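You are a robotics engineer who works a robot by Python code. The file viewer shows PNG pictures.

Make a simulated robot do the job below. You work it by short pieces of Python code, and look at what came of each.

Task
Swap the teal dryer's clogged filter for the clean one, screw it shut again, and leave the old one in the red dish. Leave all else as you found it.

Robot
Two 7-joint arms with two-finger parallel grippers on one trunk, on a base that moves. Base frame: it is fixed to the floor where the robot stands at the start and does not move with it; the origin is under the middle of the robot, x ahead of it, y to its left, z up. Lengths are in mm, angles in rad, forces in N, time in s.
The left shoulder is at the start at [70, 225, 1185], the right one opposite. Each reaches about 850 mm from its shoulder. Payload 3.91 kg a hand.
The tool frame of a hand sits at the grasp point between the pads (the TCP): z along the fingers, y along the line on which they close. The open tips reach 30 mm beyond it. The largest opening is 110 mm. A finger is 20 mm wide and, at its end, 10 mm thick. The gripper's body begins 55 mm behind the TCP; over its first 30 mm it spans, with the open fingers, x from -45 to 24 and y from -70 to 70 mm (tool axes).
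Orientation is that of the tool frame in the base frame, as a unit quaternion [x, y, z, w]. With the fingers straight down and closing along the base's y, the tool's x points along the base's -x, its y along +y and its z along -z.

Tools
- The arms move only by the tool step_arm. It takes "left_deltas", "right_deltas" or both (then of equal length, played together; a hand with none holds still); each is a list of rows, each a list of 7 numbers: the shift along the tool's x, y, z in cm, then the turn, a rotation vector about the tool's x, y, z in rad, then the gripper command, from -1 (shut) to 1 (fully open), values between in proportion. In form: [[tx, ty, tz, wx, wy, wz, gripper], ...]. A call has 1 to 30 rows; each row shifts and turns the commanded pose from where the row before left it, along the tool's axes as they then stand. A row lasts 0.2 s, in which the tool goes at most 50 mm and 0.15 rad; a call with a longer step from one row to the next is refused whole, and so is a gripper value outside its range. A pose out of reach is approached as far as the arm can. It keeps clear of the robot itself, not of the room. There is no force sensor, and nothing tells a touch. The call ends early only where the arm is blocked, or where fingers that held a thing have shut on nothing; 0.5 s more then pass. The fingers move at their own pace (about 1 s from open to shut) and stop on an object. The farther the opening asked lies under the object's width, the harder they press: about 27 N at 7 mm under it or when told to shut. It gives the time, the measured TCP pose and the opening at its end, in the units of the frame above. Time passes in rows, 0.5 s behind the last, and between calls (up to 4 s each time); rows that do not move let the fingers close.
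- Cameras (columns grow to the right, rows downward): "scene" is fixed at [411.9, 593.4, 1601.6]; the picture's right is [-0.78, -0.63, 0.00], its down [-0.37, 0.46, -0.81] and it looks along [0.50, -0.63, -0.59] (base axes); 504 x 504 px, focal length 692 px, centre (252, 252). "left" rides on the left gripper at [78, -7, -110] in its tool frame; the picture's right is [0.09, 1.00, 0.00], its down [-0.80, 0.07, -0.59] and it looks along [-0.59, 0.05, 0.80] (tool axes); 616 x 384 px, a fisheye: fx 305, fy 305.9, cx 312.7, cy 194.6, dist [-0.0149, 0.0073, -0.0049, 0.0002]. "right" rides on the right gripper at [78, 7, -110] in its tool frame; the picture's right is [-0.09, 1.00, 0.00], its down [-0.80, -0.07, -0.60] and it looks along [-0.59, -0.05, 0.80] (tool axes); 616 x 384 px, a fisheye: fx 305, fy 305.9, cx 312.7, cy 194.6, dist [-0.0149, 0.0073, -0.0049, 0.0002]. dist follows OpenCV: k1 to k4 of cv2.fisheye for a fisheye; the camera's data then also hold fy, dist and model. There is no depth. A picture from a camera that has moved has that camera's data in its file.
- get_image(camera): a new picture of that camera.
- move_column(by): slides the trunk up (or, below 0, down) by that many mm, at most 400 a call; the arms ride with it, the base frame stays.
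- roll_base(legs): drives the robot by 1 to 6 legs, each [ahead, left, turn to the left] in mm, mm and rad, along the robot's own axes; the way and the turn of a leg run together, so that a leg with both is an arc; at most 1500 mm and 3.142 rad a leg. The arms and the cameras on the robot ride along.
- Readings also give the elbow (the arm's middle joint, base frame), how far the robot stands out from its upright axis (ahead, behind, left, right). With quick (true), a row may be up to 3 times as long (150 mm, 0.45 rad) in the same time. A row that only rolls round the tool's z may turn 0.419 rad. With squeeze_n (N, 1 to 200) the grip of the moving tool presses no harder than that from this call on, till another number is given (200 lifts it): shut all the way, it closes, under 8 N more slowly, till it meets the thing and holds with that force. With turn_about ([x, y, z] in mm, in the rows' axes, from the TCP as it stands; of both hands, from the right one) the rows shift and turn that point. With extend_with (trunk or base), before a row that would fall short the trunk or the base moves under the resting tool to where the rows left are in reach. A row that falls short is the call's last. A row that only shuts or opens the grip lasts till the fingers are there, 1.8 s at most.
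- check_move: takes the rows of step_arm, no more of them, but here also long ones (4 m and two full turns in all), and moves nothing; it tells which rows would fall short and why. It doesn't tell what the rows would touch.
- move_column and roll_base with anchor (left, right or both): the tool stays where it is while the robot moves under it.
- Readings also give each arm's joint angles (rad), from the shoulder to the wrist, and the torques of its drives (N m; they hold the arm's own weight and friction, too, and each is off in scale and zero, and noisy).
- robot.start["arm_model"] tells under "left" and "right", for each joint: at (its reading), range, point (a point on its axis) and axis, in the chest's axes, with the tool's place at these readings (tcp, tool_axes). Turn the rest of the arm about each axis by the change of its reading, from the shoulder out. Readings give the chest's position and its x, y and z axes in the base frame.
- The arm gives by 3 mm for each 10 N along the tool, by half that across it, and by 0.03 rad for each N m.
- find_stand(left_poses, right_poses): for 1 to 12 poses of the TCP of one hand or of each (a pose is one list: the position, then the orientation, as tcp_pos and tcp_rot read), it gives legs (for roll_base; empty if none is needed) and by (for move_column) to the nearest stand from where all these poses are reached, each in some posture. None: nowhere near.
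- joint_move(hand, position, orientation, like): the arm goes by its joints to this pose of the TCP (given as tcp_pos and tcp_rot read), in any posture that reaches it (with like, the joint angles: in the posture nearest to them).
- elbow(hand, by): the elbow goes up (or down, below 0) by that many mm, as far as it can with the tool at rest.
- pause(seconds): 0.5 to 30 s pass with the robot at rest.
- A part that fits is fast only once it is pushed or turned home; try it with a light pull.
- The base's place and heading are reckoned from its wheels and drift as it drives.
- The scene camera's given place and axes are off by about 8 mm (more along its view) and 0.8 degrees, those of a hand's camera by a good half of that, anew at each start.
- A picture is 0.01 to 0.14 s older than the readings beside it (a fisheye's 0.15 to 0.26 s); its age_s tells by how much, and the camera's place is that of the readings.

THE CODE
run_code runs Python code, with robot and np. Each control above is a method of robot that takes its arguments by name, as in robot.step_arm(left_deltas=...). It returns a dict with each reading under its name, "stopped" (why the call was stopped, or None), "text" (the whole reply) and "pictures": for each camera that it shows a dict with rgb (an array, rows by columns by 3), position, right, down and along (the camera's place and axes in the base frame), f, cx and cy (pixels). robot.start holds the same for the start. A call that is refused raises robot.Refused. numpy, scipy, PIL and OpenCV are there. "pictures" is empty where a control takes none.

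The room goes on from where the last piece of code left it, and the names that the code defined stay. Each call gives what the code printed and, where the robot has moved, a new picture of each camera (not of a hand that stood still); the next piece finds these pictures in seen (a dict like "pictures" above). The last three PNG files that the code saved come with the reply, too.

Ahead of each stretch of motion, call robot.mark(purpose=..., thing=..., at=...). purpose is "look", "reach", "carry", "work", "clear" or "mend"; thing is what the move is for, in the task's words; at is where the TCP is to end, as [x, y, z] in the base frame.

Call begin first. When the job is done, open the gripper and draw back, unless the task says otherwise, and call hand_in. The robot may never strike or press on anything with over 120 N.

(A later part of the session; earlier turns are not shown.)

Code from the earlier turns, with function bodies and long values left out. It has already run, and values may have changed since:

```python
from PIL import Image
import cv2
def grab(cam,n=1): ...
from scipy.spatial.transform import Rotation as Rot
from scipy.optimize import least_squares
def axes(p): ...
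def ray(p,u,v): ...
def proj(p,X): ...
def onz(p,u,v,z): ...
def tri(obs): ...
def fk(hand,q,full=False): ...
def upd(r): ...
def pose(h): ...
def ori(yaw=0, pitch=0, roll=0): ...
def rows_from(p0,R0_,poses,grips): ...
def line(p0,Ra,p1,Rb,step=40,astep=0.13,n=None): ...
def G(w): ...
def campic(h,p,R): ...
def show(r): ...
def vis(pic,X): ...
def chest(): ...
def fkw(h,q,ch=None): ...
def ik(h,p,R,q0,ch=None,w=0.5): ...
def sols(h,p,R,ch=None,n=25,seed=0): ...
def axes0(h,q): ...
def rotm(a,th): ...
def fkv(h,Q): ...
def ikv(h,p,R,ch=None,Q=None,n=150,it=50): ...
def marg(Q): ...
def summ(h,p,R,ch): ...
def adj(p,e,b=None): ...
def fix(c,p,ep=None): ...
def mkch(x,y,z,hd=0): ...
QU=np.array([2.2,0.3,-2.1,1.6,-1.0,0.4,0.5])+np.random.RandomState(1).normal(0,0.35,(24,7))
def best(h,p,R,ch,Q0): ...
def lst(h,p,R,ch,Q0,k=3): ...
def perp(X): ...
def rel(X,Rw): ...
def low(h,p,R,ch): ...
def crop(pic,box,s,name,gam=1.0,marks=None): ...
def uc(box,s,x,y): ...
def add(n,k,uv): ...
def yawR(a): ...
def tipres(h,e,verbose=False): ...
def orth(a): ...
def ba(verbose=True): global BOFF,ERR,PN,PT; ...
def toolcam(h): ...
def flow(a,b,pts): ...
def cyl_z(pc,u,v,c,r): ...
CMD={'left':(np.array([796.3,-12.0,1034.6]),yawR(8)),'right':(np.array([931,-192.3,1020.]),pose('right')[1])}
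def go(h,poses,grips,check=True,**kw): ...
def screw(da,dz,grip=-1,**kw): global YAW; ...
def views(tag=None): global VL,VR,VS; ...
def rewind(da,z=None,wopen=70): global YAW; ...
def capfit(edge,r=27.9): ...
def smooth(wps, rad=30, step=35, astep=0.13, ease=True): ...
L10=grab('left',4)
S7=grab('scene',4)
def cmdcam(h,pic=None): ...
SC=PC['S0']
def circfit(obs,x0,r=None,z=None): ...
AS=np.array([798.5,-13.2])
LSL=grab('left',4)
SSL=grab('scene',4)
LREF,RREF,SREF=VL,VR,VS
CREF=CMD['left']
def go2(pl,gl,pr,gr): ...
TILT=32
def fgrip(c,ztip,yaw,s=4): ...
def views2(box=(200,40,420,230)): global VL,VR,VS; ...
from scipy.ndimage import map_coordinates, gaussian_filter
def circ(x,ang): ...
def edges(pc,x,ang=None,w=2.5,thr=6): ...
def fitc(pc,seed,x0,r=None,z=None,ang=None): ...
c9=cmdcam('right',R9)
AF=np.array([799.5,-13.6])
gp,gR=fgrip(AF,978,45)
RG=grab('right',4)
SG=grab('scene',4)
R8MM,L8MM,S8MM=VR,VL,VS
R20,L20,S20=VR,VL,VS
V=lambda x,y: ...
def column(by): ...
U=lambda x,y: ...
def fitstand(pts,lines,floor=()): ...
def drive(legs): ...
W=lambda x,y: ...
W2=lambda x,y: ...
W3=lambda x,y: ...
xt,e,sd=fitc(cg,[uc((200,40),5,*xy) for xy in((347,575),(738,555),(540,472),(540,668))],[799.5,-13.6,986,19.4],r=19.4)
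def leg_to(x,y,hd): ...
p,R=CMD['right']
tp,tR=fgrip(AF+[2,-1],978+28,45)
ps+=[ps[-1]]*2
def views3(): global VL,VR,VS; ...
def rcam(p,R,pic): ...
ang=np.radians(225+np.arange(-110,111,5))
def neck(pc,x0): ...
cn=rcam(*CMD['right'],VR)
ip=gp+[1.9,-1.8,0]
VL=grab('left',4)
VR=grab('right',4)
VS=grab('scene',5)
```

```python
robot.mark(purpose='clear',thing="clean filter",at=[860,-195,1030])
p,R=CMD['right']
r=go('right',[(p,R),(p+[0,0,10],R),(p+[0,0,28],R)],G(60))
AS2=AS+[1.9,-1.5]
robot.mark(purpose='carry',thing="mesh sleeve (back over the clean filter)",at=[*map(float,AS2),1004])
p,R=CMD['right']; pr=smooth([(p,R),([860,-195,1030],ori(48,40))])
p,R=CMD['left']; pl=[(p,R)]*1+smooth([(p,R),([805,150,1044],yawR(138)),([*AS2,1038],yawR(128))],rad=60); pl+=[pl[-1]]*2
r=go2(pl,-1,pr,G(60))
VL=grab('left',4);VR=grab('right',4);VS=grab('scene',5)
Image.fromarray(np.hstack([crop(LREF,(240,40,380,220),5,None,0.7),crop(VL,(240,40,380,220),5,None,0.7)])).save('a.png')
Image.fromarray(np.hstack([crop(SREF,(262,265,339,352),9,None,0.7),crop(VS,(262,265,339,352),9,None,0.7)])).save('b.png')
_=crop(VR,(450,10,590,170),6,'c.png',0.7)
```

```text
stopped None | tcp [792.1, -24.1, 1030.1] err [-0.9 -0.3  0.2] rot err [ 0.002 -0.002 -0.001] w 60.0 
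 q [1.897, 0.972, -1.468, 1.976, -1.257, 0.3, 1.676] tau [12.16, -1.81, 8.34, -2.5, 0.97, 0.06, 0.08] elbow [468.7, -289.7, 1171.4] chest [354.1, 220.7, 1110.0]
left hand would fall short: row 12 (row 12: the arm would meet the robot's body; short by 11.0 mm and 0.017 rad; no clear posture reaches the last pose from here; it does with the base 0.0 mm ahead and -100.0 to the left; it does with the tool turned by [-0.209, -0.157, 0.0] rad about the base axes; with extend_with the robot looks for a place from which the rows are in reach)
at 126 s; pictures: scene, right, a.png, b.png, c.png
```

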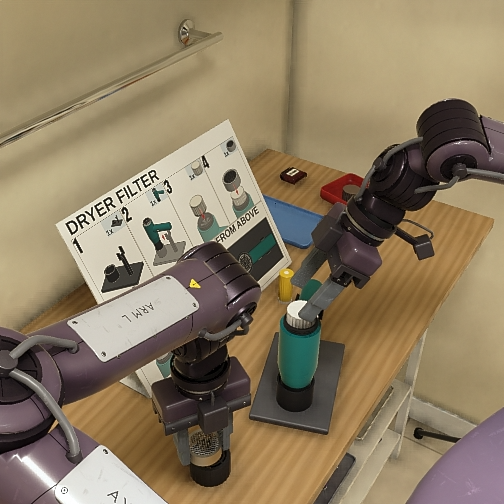

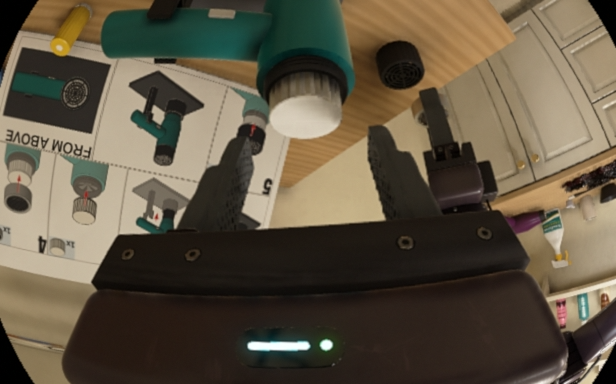

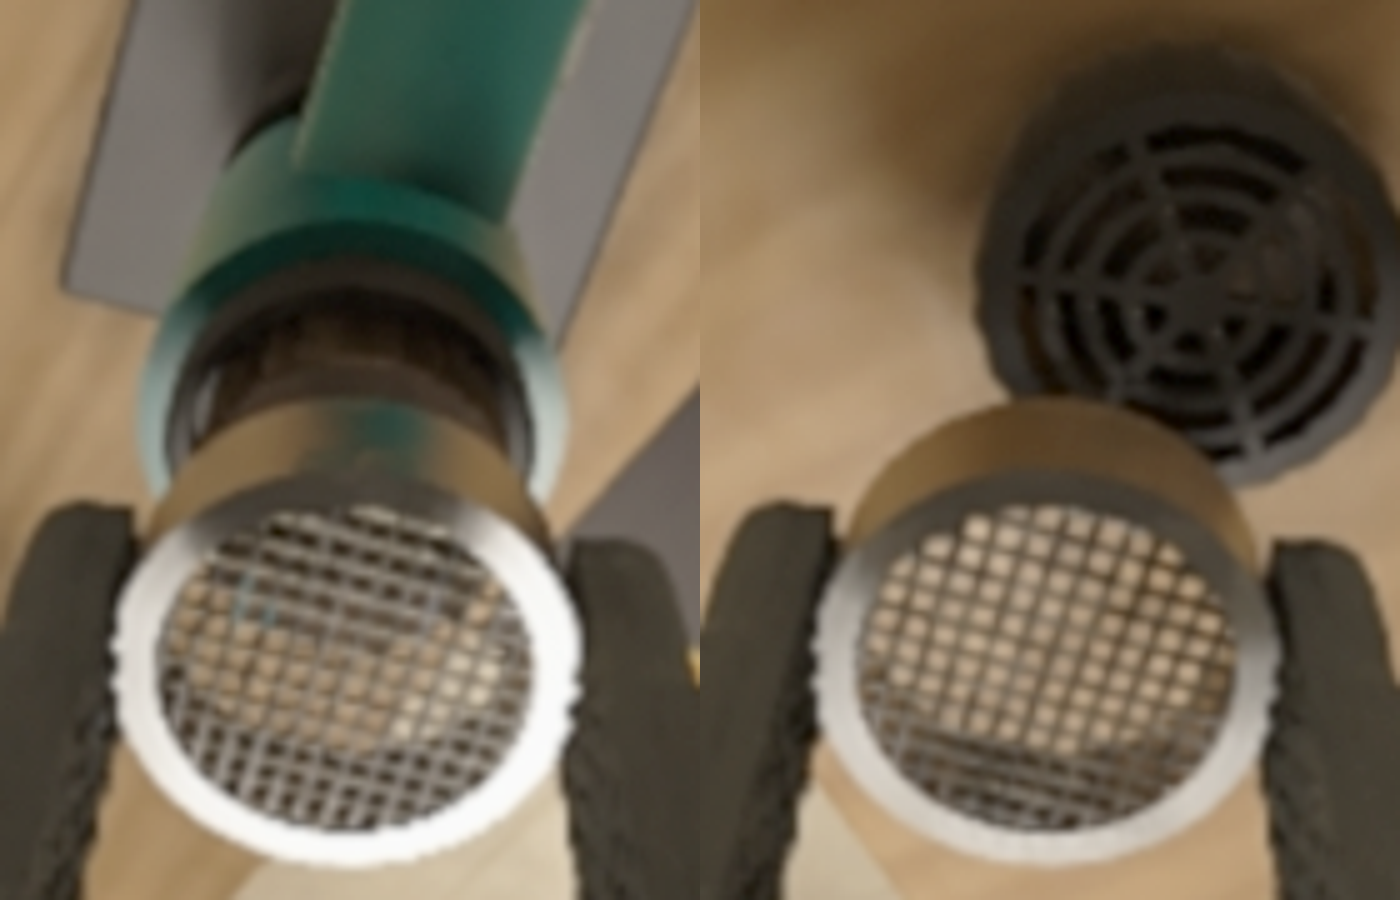

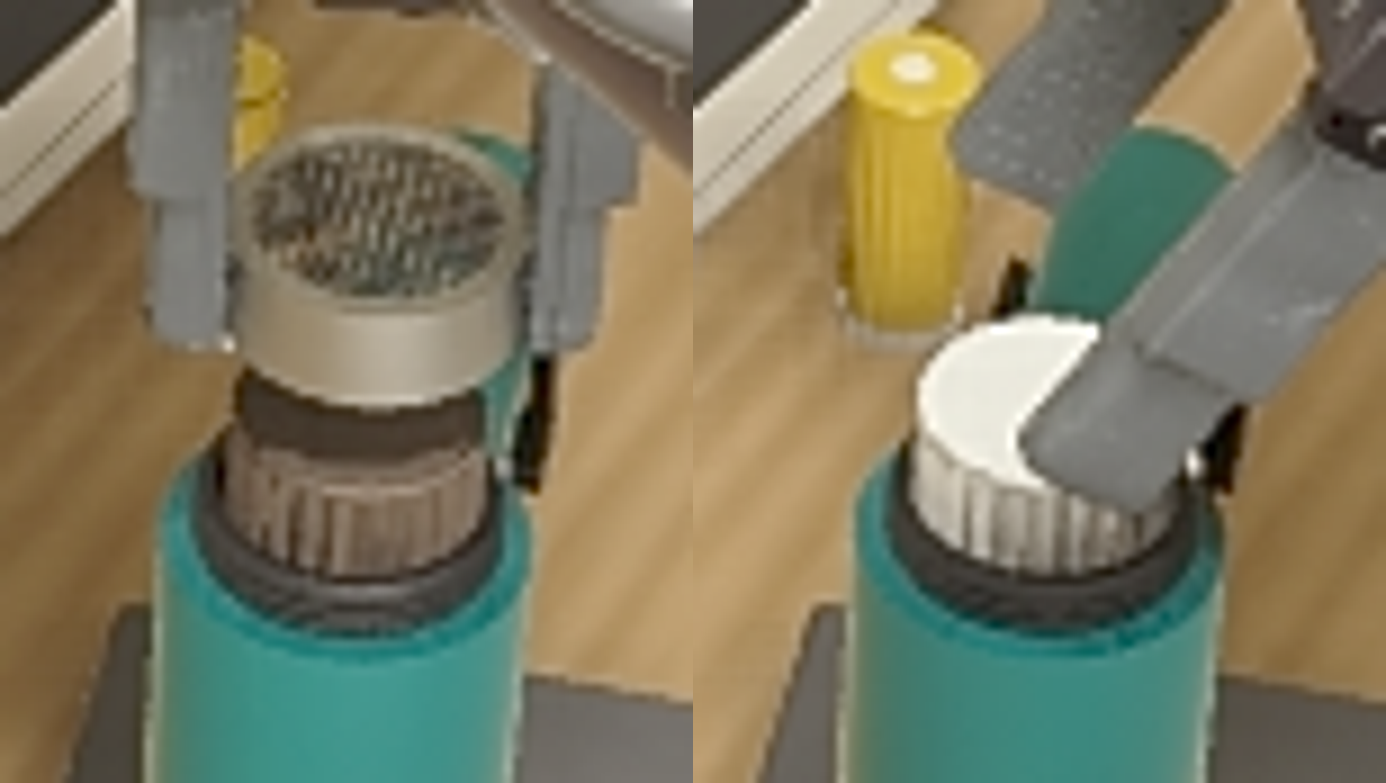

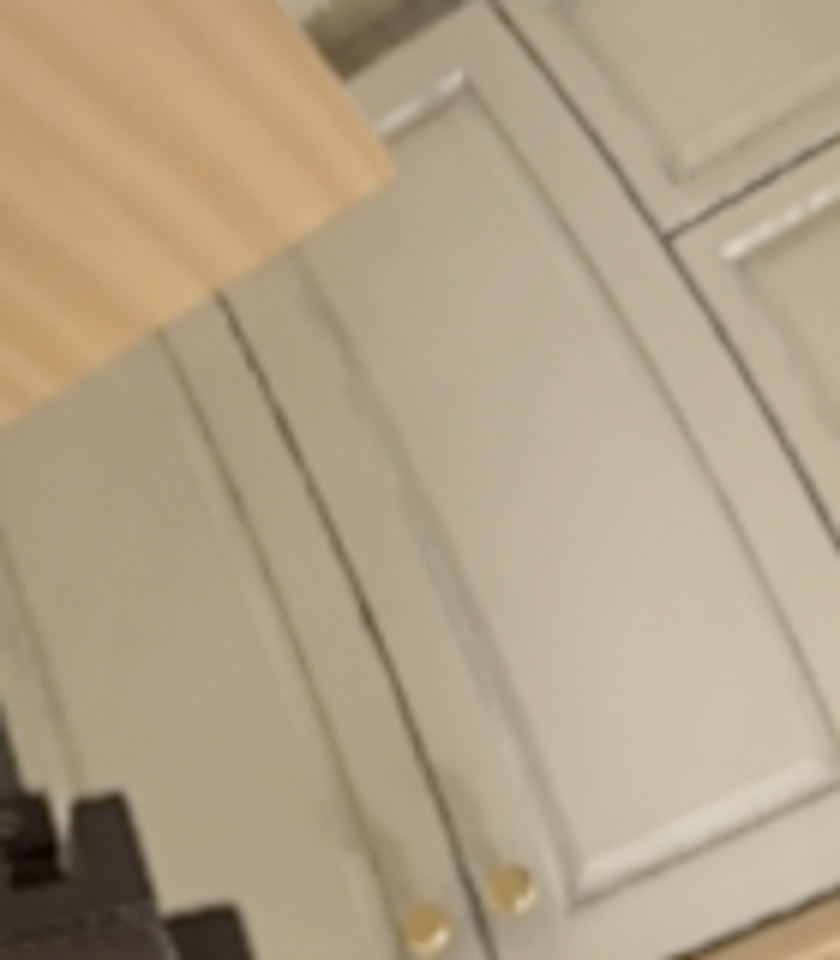

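```python
ch=mkch(360,135,1110,-25)
for nm,p_ in(('cap',[800,-12,997]),('above',[800,-12,1055]),('park',[820,160,840]),('parkup',[815,130,1045])): print(nm,best('left',p_,ori(200),ch,QU))
p,R=CMD['left']
r=go('left',smooth([(p,R),([812,165,1042],yawR(138))]),-1)
if r and not r['stopped']:
    r=drive([leg_to(360,135,-25)])
    VL=grab('left',4);VR=grab('right',4);VS=grab('scene',5)
```

```text
cap (0.37, array([ 2.4,  0.2, -2.2,  1.7, -1.1,  0.7,  0.6]), array([ 727.,  275., 1324.]))
above (0.36, array([ 2.6,  0.2, -2.2,  1.7, -1.1,  0.9,  0.6]), array([ 692.,  277., 1353.]))
park (0.3, array([ 2.1,  0.8, -2.3,  2.1, -1.2,  0.2,  0.4]), array([ 778.,  424., 1211.]))
parkup (0.22, array([ 2.7,  0.6, -2.3,  2. , -1.2,  0.8,  0.4]), array([ 688.,  404., 1340.]))
stopped None | tcp [812.2, 165.4, 1041.2] err [ 0.2  0.4 -0.8] rot err [-0.006  0.002 -0.009] w 44.4 
 q [2.485, 0.293, -2.108, 1.717, -1.223, 0.822, -0.702] tau [13.16, 4.03, 8.34, -4.8, 0.07, -0.36, 0.16] elbow [673.0, 439.5, 1333.5] chest [354.0, 220.5, 1109.7]
left [802.2, 2.0, 1042.6] [3.3 1.8 0.6] [-0.004  0.002 -0.006] [713.3, 296.3, 1334.1] [13.79, 4.72, 8.6, -4.61, 0.19, -0.34, 0.12] 44.4
right [750.7, -180.9, 1030.5] [3.  1.7 0.6] [ 0.    -0.002 -0.003] [388.6, -388.1, 1172.5] [12.72, -1.67, 8.65, -2.05, 0.9, 0.03, 0.25] 60.0
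None [360.6, 132.6, 1111.4] [355.5   135.6    -0.438]
at 130 s; pictures: scene, right, left
```

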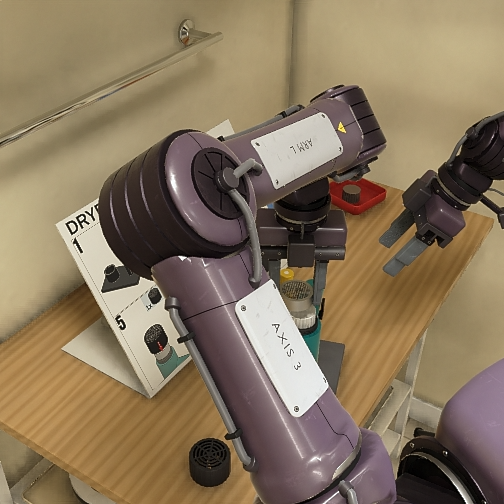

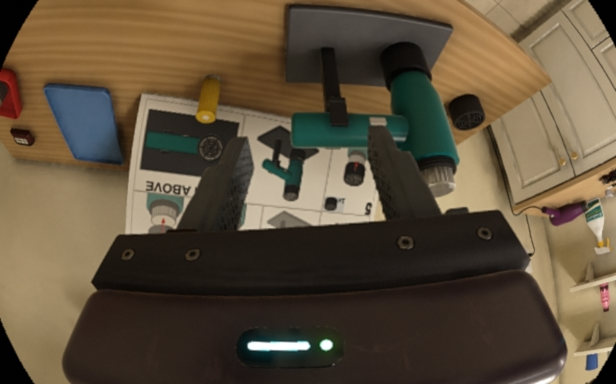

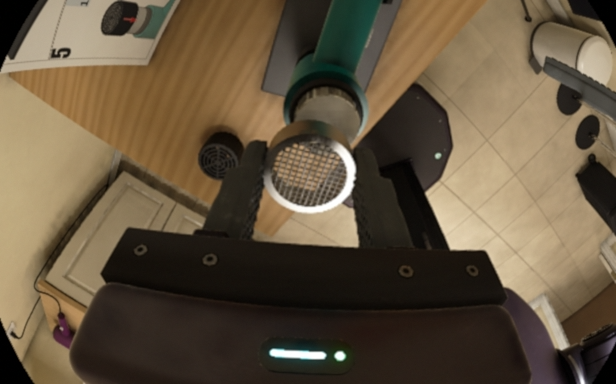

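```python
CMD['left']=(CMD['left'][0]+[3,1.7,0],CMD['left'][1]); CMD['right']=(CMD['right'][0]+[2.7,1.5,.3],CMD['right'][1])
def lcam(p,R,pic): d=adj(campic('left',p,R),ERR[1]); d['rgb']=pic['rgb']; return d
def neckL(pc,c,yaw):
    o=[];E=[]
    for r_,a in((23.7,np.arange(-100,101,5)),(28.5,np.arange(-105,106,5))):
        x=[c[0],c[1],959.7,r_]
        for k in range(2): x,e,sd=fitc(pc,None,x,r=r_,z=959.7,ang=np.radians(yaw+180+a))
        o.append((x[:2],round(float(sd),2),len(e))); E+=e
    return o,E
o,E0=neckL(lcam(*CREF,LREF),AS,128); print('ref',o)
cl=lcam(*CMD['left'],VL); g=onz(cl,329,123,985.5); print(g)
o,E1=neckL(cl,g,128); print('now',o,CMD['left'][0],(yawR(128).inv()*CMD['left'][1]).as_rotvec())
Image.fromarray(np.hstack([crop(LREF,(240,40,380,220),5,None,0.7,E0),crop(VL,(240,40,380,220),5,None,0.7,E1)])).save('a.png')
```

```text
ref [(array([798.9 , -12.47]), 0.37, 24), (array([799.  , -12.59]), 0.3, 42)]
[800.375 -13.02  985.5  ]
now [(array([799.2 , -11.04]), 0.49, 27), (array([800.01, -10.62]), 0.27, 42)] [ 801.903    1.851 1042.   ] [ 0.     0.    -0.002]
at 130 s; pictures: a.png
```

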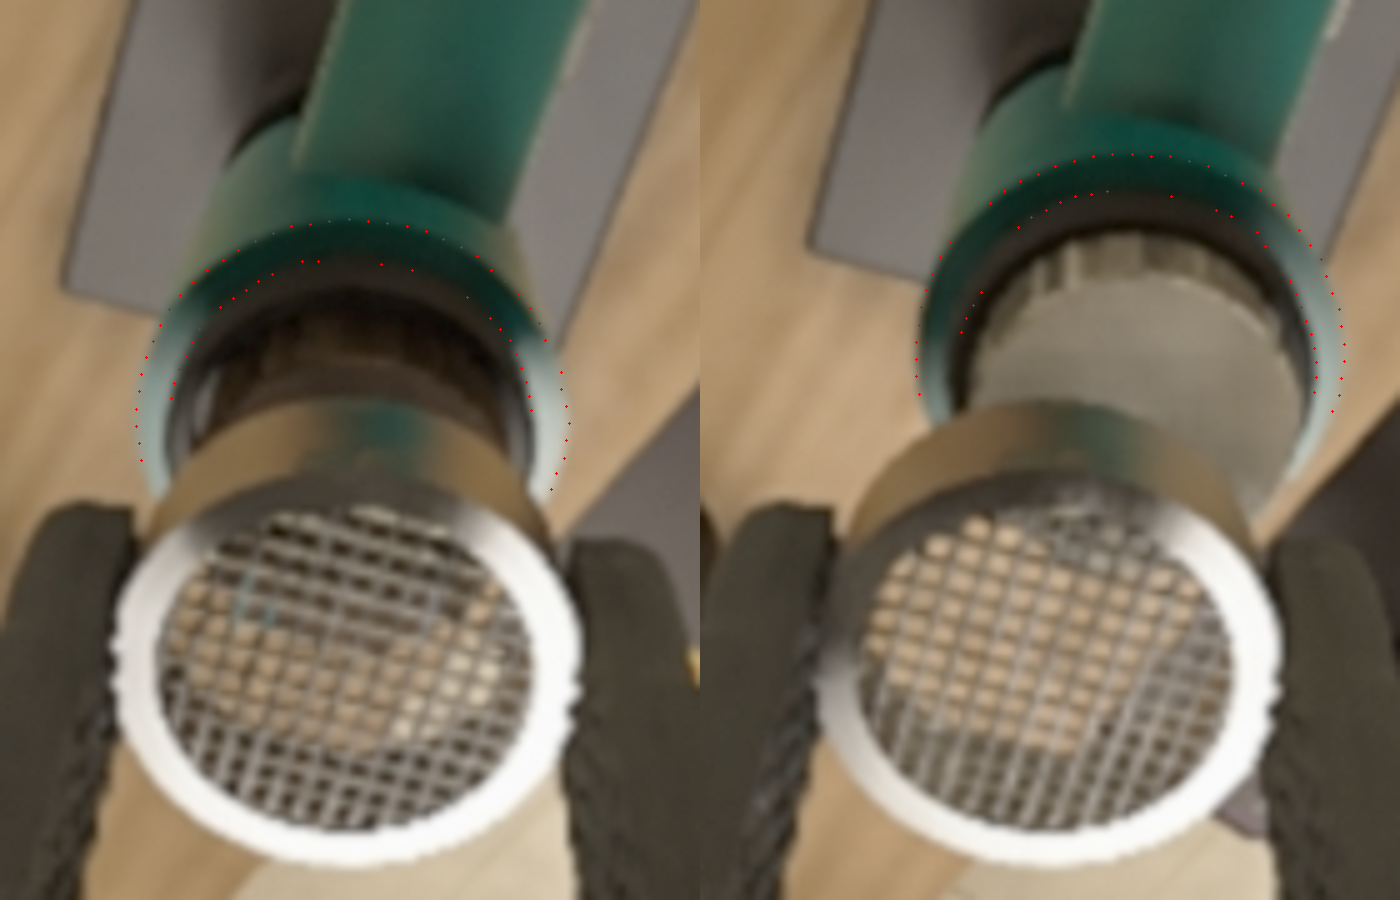

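```python
AS2=AS+[1.0,1.9]; R=yawR(128); p,_R=CMD['left']
print('filter top',fitc(cl,None,[800,-11,985.5,19.5],r=19.5,z=985.5,ang=np.radians(308+np.arange(-100,71,5)))[::2])
robot.mark(purpose='carry',thing="mesh sleeve (back over the clean filter)",at=[*map(float,AS2),1004])
r=go('left',[(p*.6+np.r_[AS2,1036]*.4,R),(np.r_[AS2,1032],R),(np.r_[AS2,1026],R),(np.r_[AS2,1026],R),(np.r_[AS2,1026],R)],-1)
def views4():
    global VL,VR,VS
    VL=grab('left',4);VR=grab('right',4);VS=grab('scene',5)
    Image.fromarray(np.hstack([crop(VR,(400,135,480,220),9,None,0.7),crop(VS,(262,267,339,352),9,None,0.7)])).save('b.png')
views4()
o,E1=neckL(lcam(*CMD['left'],VL),AS2,128); print('now',o,AS2)
o,E0=neckL(lcam(np.r_[AS,1004],R,LSL),AS,128); print('ref at grip',o,AS)
Image.fromarray(np.hstack([crop(LSL,(240,40,380,220),5,None,0.7,E0),crop(VL,(240,40,380,220),5,None,0.7,E1)])).save('a.png')
```

```text
filter top (array([800.26, -11.41, 985.5 ,  19.5 ]), np.float64(0.3838410926086471))
stopped None | tcp [798.9, -11.5, 1025.7] err [-0.6 -0.2 -0.3] rot err [-0.005  0.004 -0.007] w 44.4 
 q [2.442, 0.264, -2.096, 1.705, -1.199, 0.789, -0.672] tau [14.18, 5.49, 8.75, -4.52, 0.02, -0.22, 0.11] elbow [720.0, 284.1, 1329.7] chest [360.9, 132.9, 1111.4]
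now [(array([799.21, -10.63]), 0.4, 26), (array([799.1 , -12.96]), 0.18, 43)] [799.5 -11.3]
ref at grip [(array([798.53, -12.79]), 0.36, 23), (array([798.5 , -12.81]), 0.23, 39)] [798.5 -13.2]
at 131 s; pictures: scene, left, b.png, a.png
```

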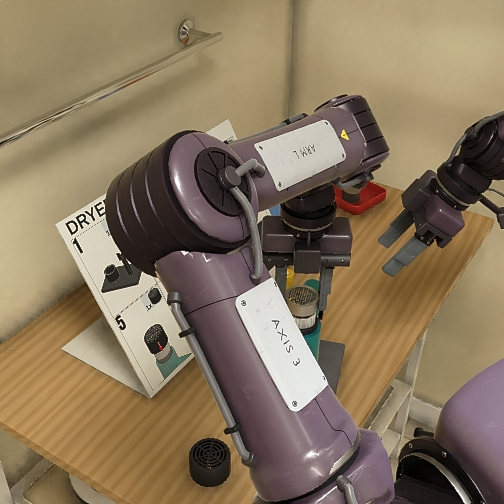

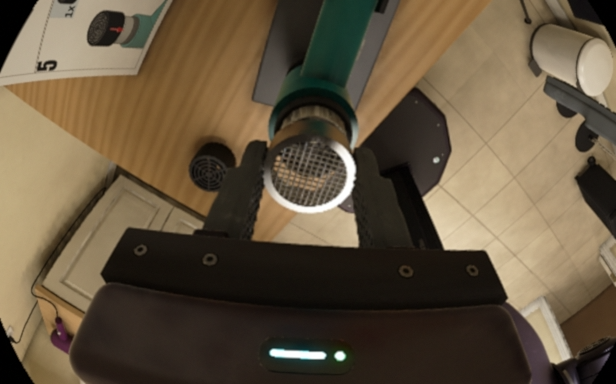

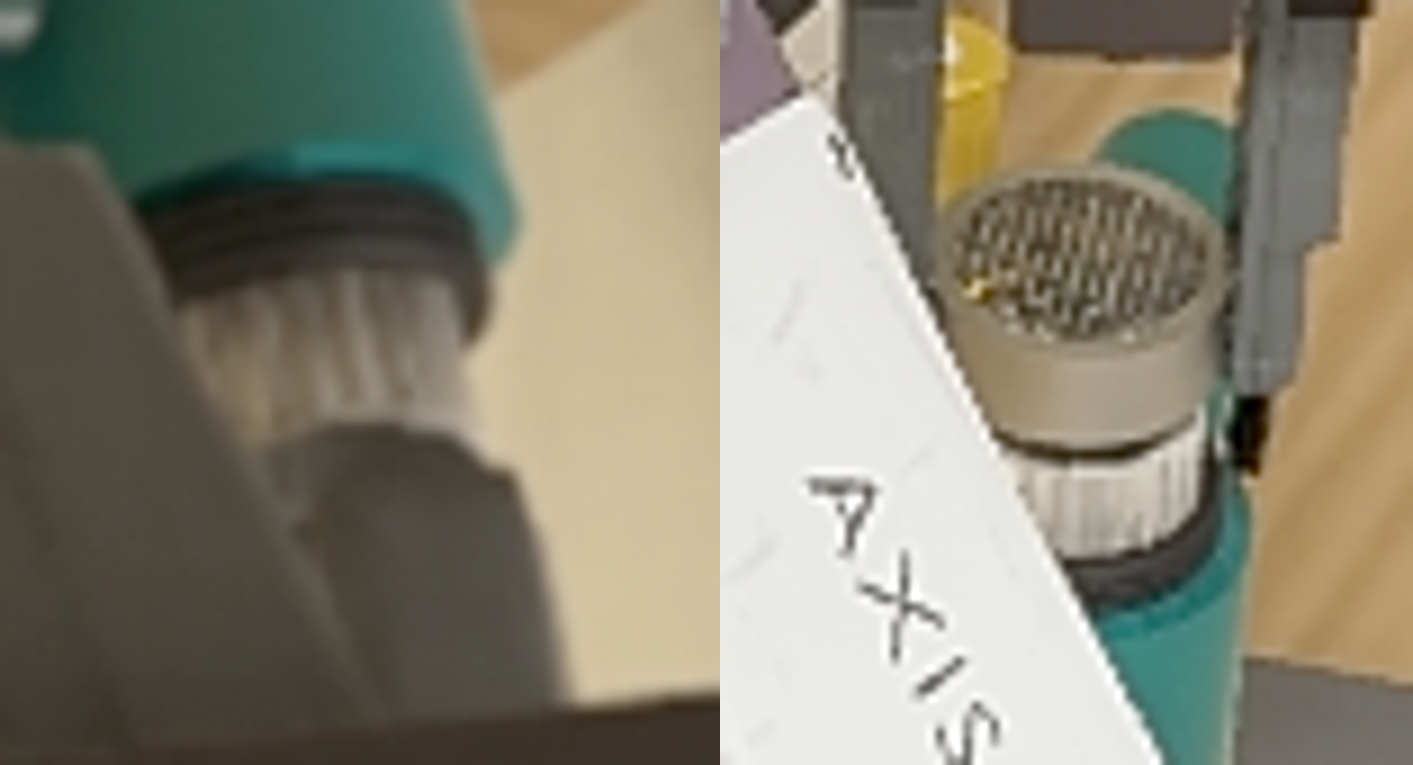

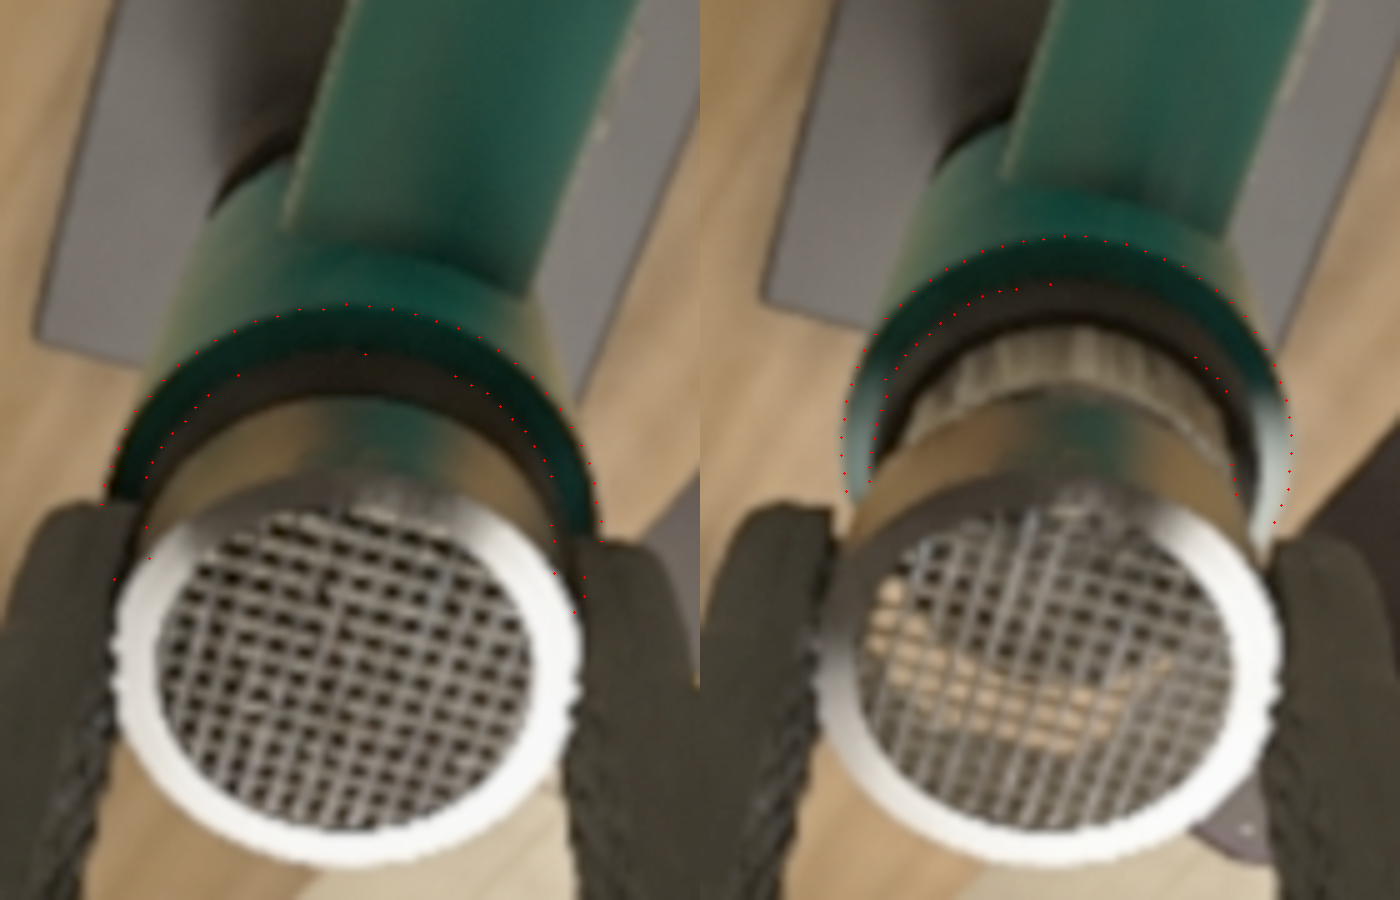

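```python
cr=lcam(*CREF,LREF); cn=lcam(*CMD['left'],VL)
fe=[((210,169.5),835),((252.3,97),809),((144,68),802),((13,77),801),((118,26),None),((55,61),None),((345,30),935)]
n_=np.cross(PT['cBR']-PT['cBL'],PT['cTR']-PT['cBL'])
X=[]
for uv,z in fe[:6]:
    if z: X.append(onz(cr,*uv,z))
    else: d=ray(cr,*uv); X.append(cr['position']+d*(n_@(PT['cBL']-cr['position']))/(n_@d))
g=lambda p:cv2.cvtColor(p['rgb'],cv2.COLOR_RGB2GRAY)
def nrm(p): a=g(p).astype(float); m=gaussian_filter(a,6); s=np.sqrt(gaussian_filter((a-m)**2,6))+4; return np.clip(128+50*(a-m)/s,0,255).astype(np.uint8)
pred=proj(cn,X); o,st,_=cv2.calcOpticalFlowPyrLK(nrm(LREF),nrm(VL),np.float32([f[0] for f in fe[:6]]).reshape(-1,1,2),np.float32(pred).reshape(-1,1,2),winSize=(17,17),maxLevel=0,flags=cv2.OPTFLOW_USE_INITIAL_FLOW); o=o.reshape(-1,2); print(o-pred)
en=edges(cn,[799.1,-12.96,959.7,28.5],np.radians(308+np.arange(-105,106,3)),w=1.5); er=edges(cr,[799,-12.6,959.7,28.5],np.radians(308+np.arange(-105,106,3)),w=1.5)
xr=circfit([(cr,er)],[799,-12.6,959.7,28.5],z=959.7)[0]; print(xr,circfit([(cn,en)],xr,r=xr[3])[0])
def f(x):
    c=lcam(CMD['left'][0]+x[:3],Rot.from_rotvec(x[3:])*CMD['left'][1],VL)
    return np.r_[(proj(c,X)-o).ravel(),[np.linalg.norm(onz(c,*uv,959.7)[:2]-xr[:2])-xr[3] for uv in en]]
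s=least_squares(f,np.zeros(6),x_scale=[1,1,1,.003,.003,.003],loss='soft_l1',f_scale=.5); print(CMD['left'][0]+s.x[:3],'ref axis',AS,s.x[3:],s.fun[:12].round(1))
```

```text
[[ 0.204 -0.394]
 [ 0.342 -0.152]
 [ 0.385 -0.162]
 [-1.698  0.727]
 [ 0.923 -0.078]
 [ 0.915 -0.421]]
[798.55 -12.1  959.7   29.09] [798.35 -12.12 958.    29.09]
[ 799.838  -11.081 1027.857] ref axis [798.5 -13.2] [-0.003  0.001  0.   ] [-0.1  0.  -0.3 -0.  -0.1  0.2  1.8 -0.7 -0.3  0.1 -0.1  0.2]
at 131 s; pictures: none, as the robot has not moved
```

```python
AS2=np.array([798.25,-13.3]); R=yawR(128)
robot.mark(purpose='carry',thing="mesh sleeve (back over the clean filter)",at=[*map(float,AS2),1002])
r=go('left',[(np.r_[AS2,z],R) for z in(1024,1021,1018,1015,1011,1007,1003,1001,1001,1001)],-1)
views4()
Image.fromarray(np.hstack([crop(LSL,(240,40,380,220),5,None,0.7),crop(VL,(240,40,380,220),5,None,0.7)])).save('a.png')
Image.fromarray(np.hstack([crop(SSL,(262,267,339,352),9,None,0.7),crop(VS,(262,267,339,352),9,None,0.7)])).save('c.png')
```

```text
stopped None | tcp [799.8, -12.5, 1001.9] err [1.5 0.8 0.9] rot err [-0.005  0.003 -0.007] w 44.4 
 q [2.391, 0.269, -2.096, 1.73, -1.169, 0.731, -0.639] tau [13.13, 3.74, 7.92, -4.19, -0.12, -0.26, 0.07] elbow [732.9, 279.8, 1319.1] chest [360.7, 132.8, 1111.3]
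at 133 s; pictures: scene, left, b.png, a.png, c.png
```

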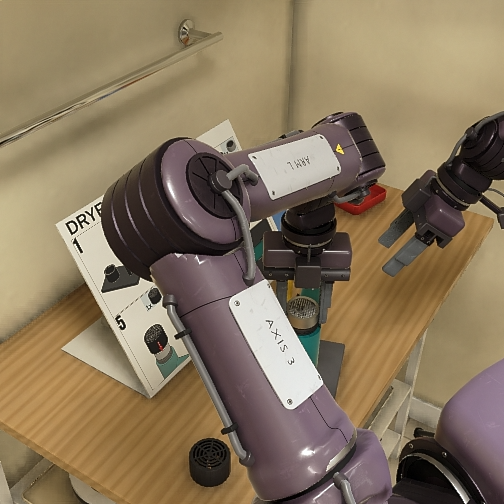

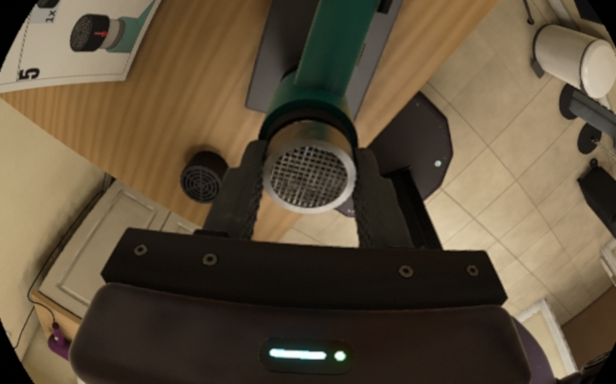

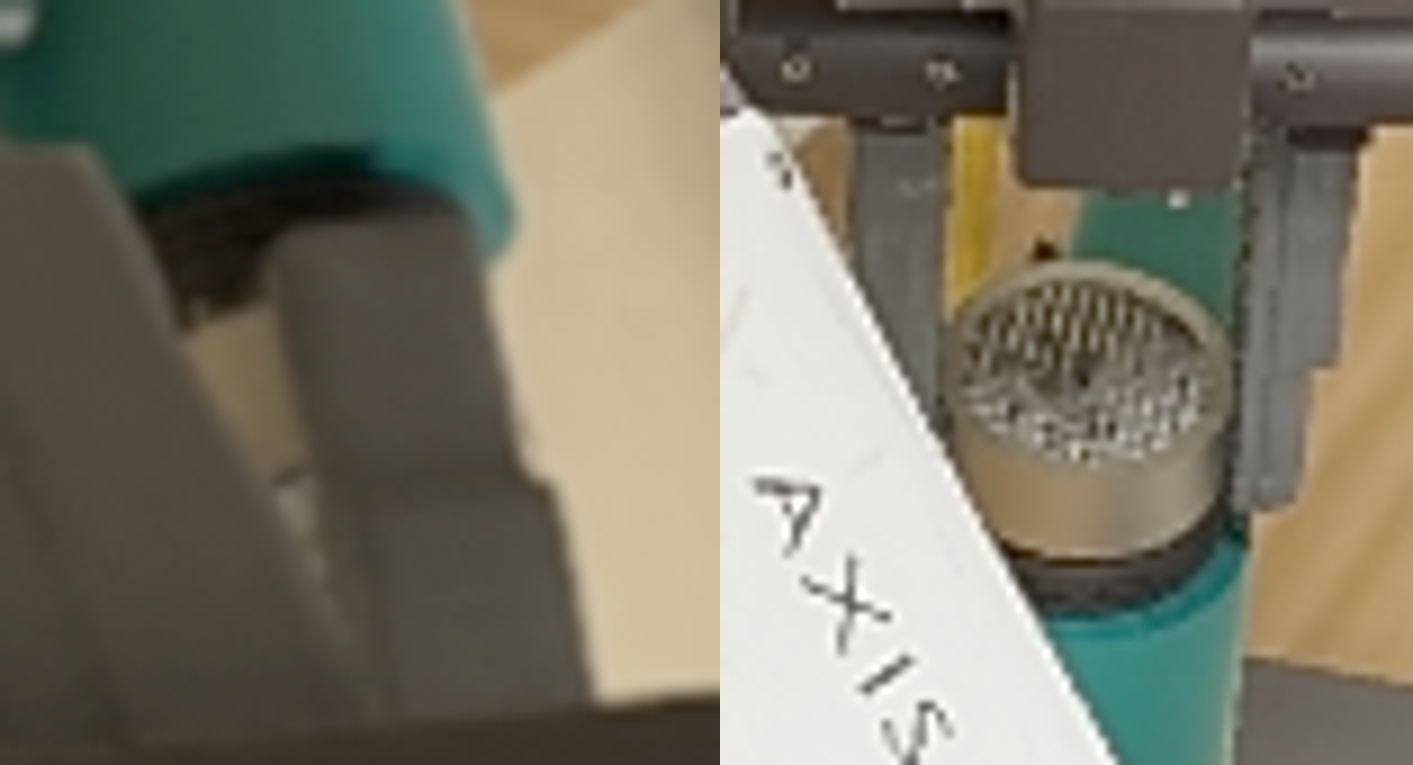

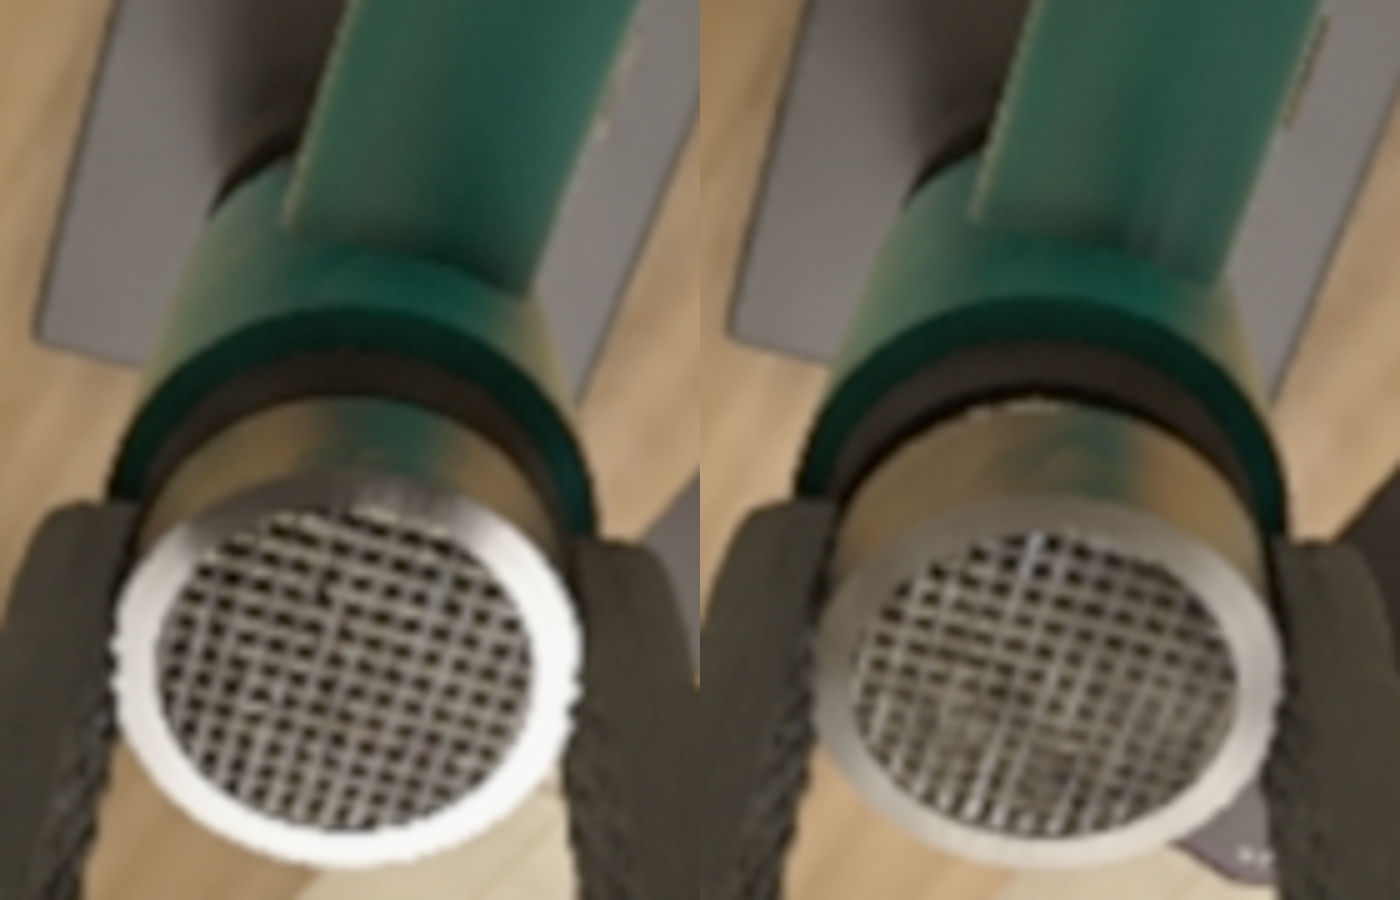

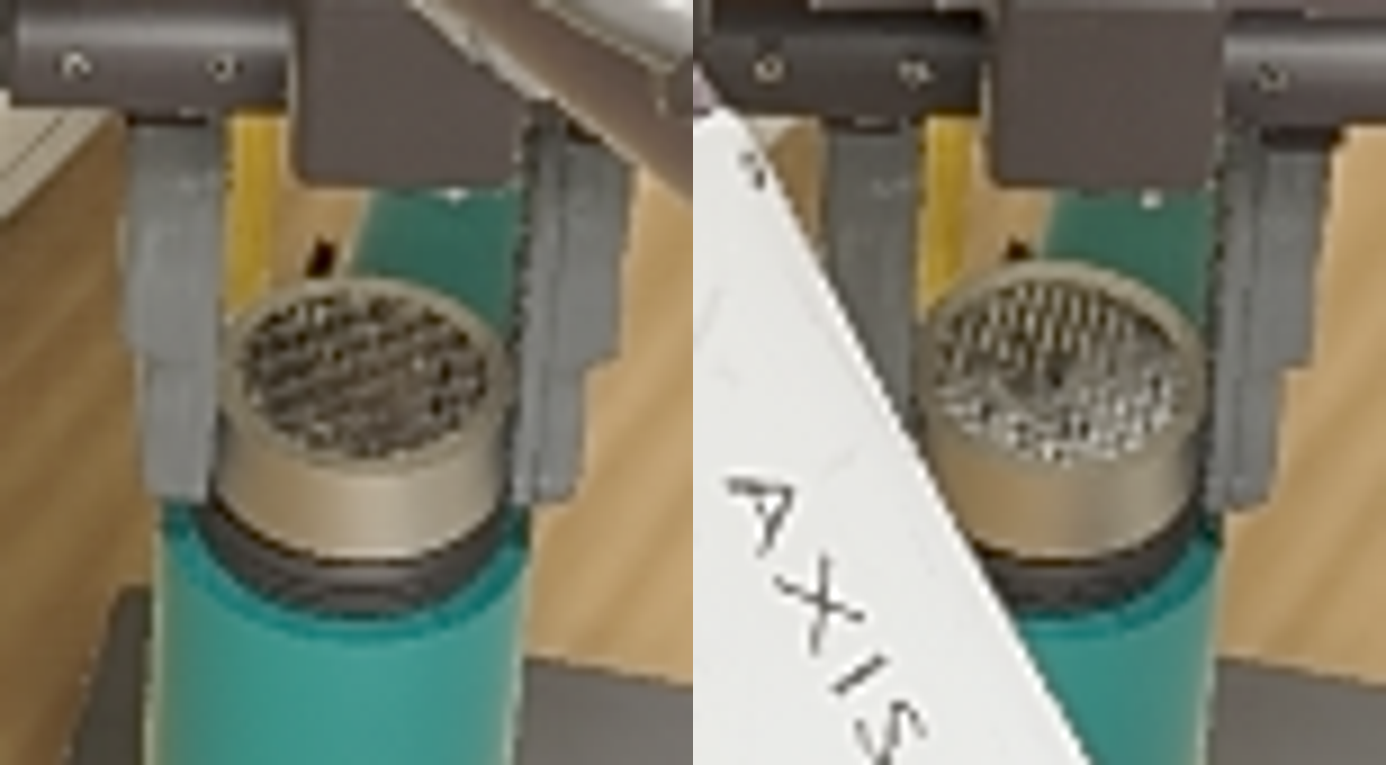

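```python
robot.mark(purpose='clear',thing="mesh sleeve",at=[*map(float,AS2),1030])
r=go('left',[(np.r_[AS2,z],R) for z in(1001,1010,1024,1030,1030,1030)],G(70))
views4()
Image.fromarray(np.hstack([crop(L10,(240,40,380,220),5,None,0.7),crop(VL,(240,40,380,220),5,None,0.7)])).save('a.png')
Image.fromarray(np.hstack([crop(S7,(262,267,339,352),9,None,0.7),crop(VS,(262,267,339,352),9,None,0.7)])).save('c.png')
```

```text
stopped None | tcp [799.7, -12.6, 1029.9] err [ 1.5  0.7 -0.1] rot err [-0.006  0.001 -0.007] w 70.4 
 q [2.442, 0.257, -2.087, 1.693, -1.215, 0.798, -0.681] tau [13.64, 4.25, 8.55, -4.61, 0.06, -0.28, 0.12] elbow [719.5, 281.6, 1330.9] chest [360.9, 132.8, 1111.4]
at 135 s; pictures: scene, left, b.png, a.png, c.png
```

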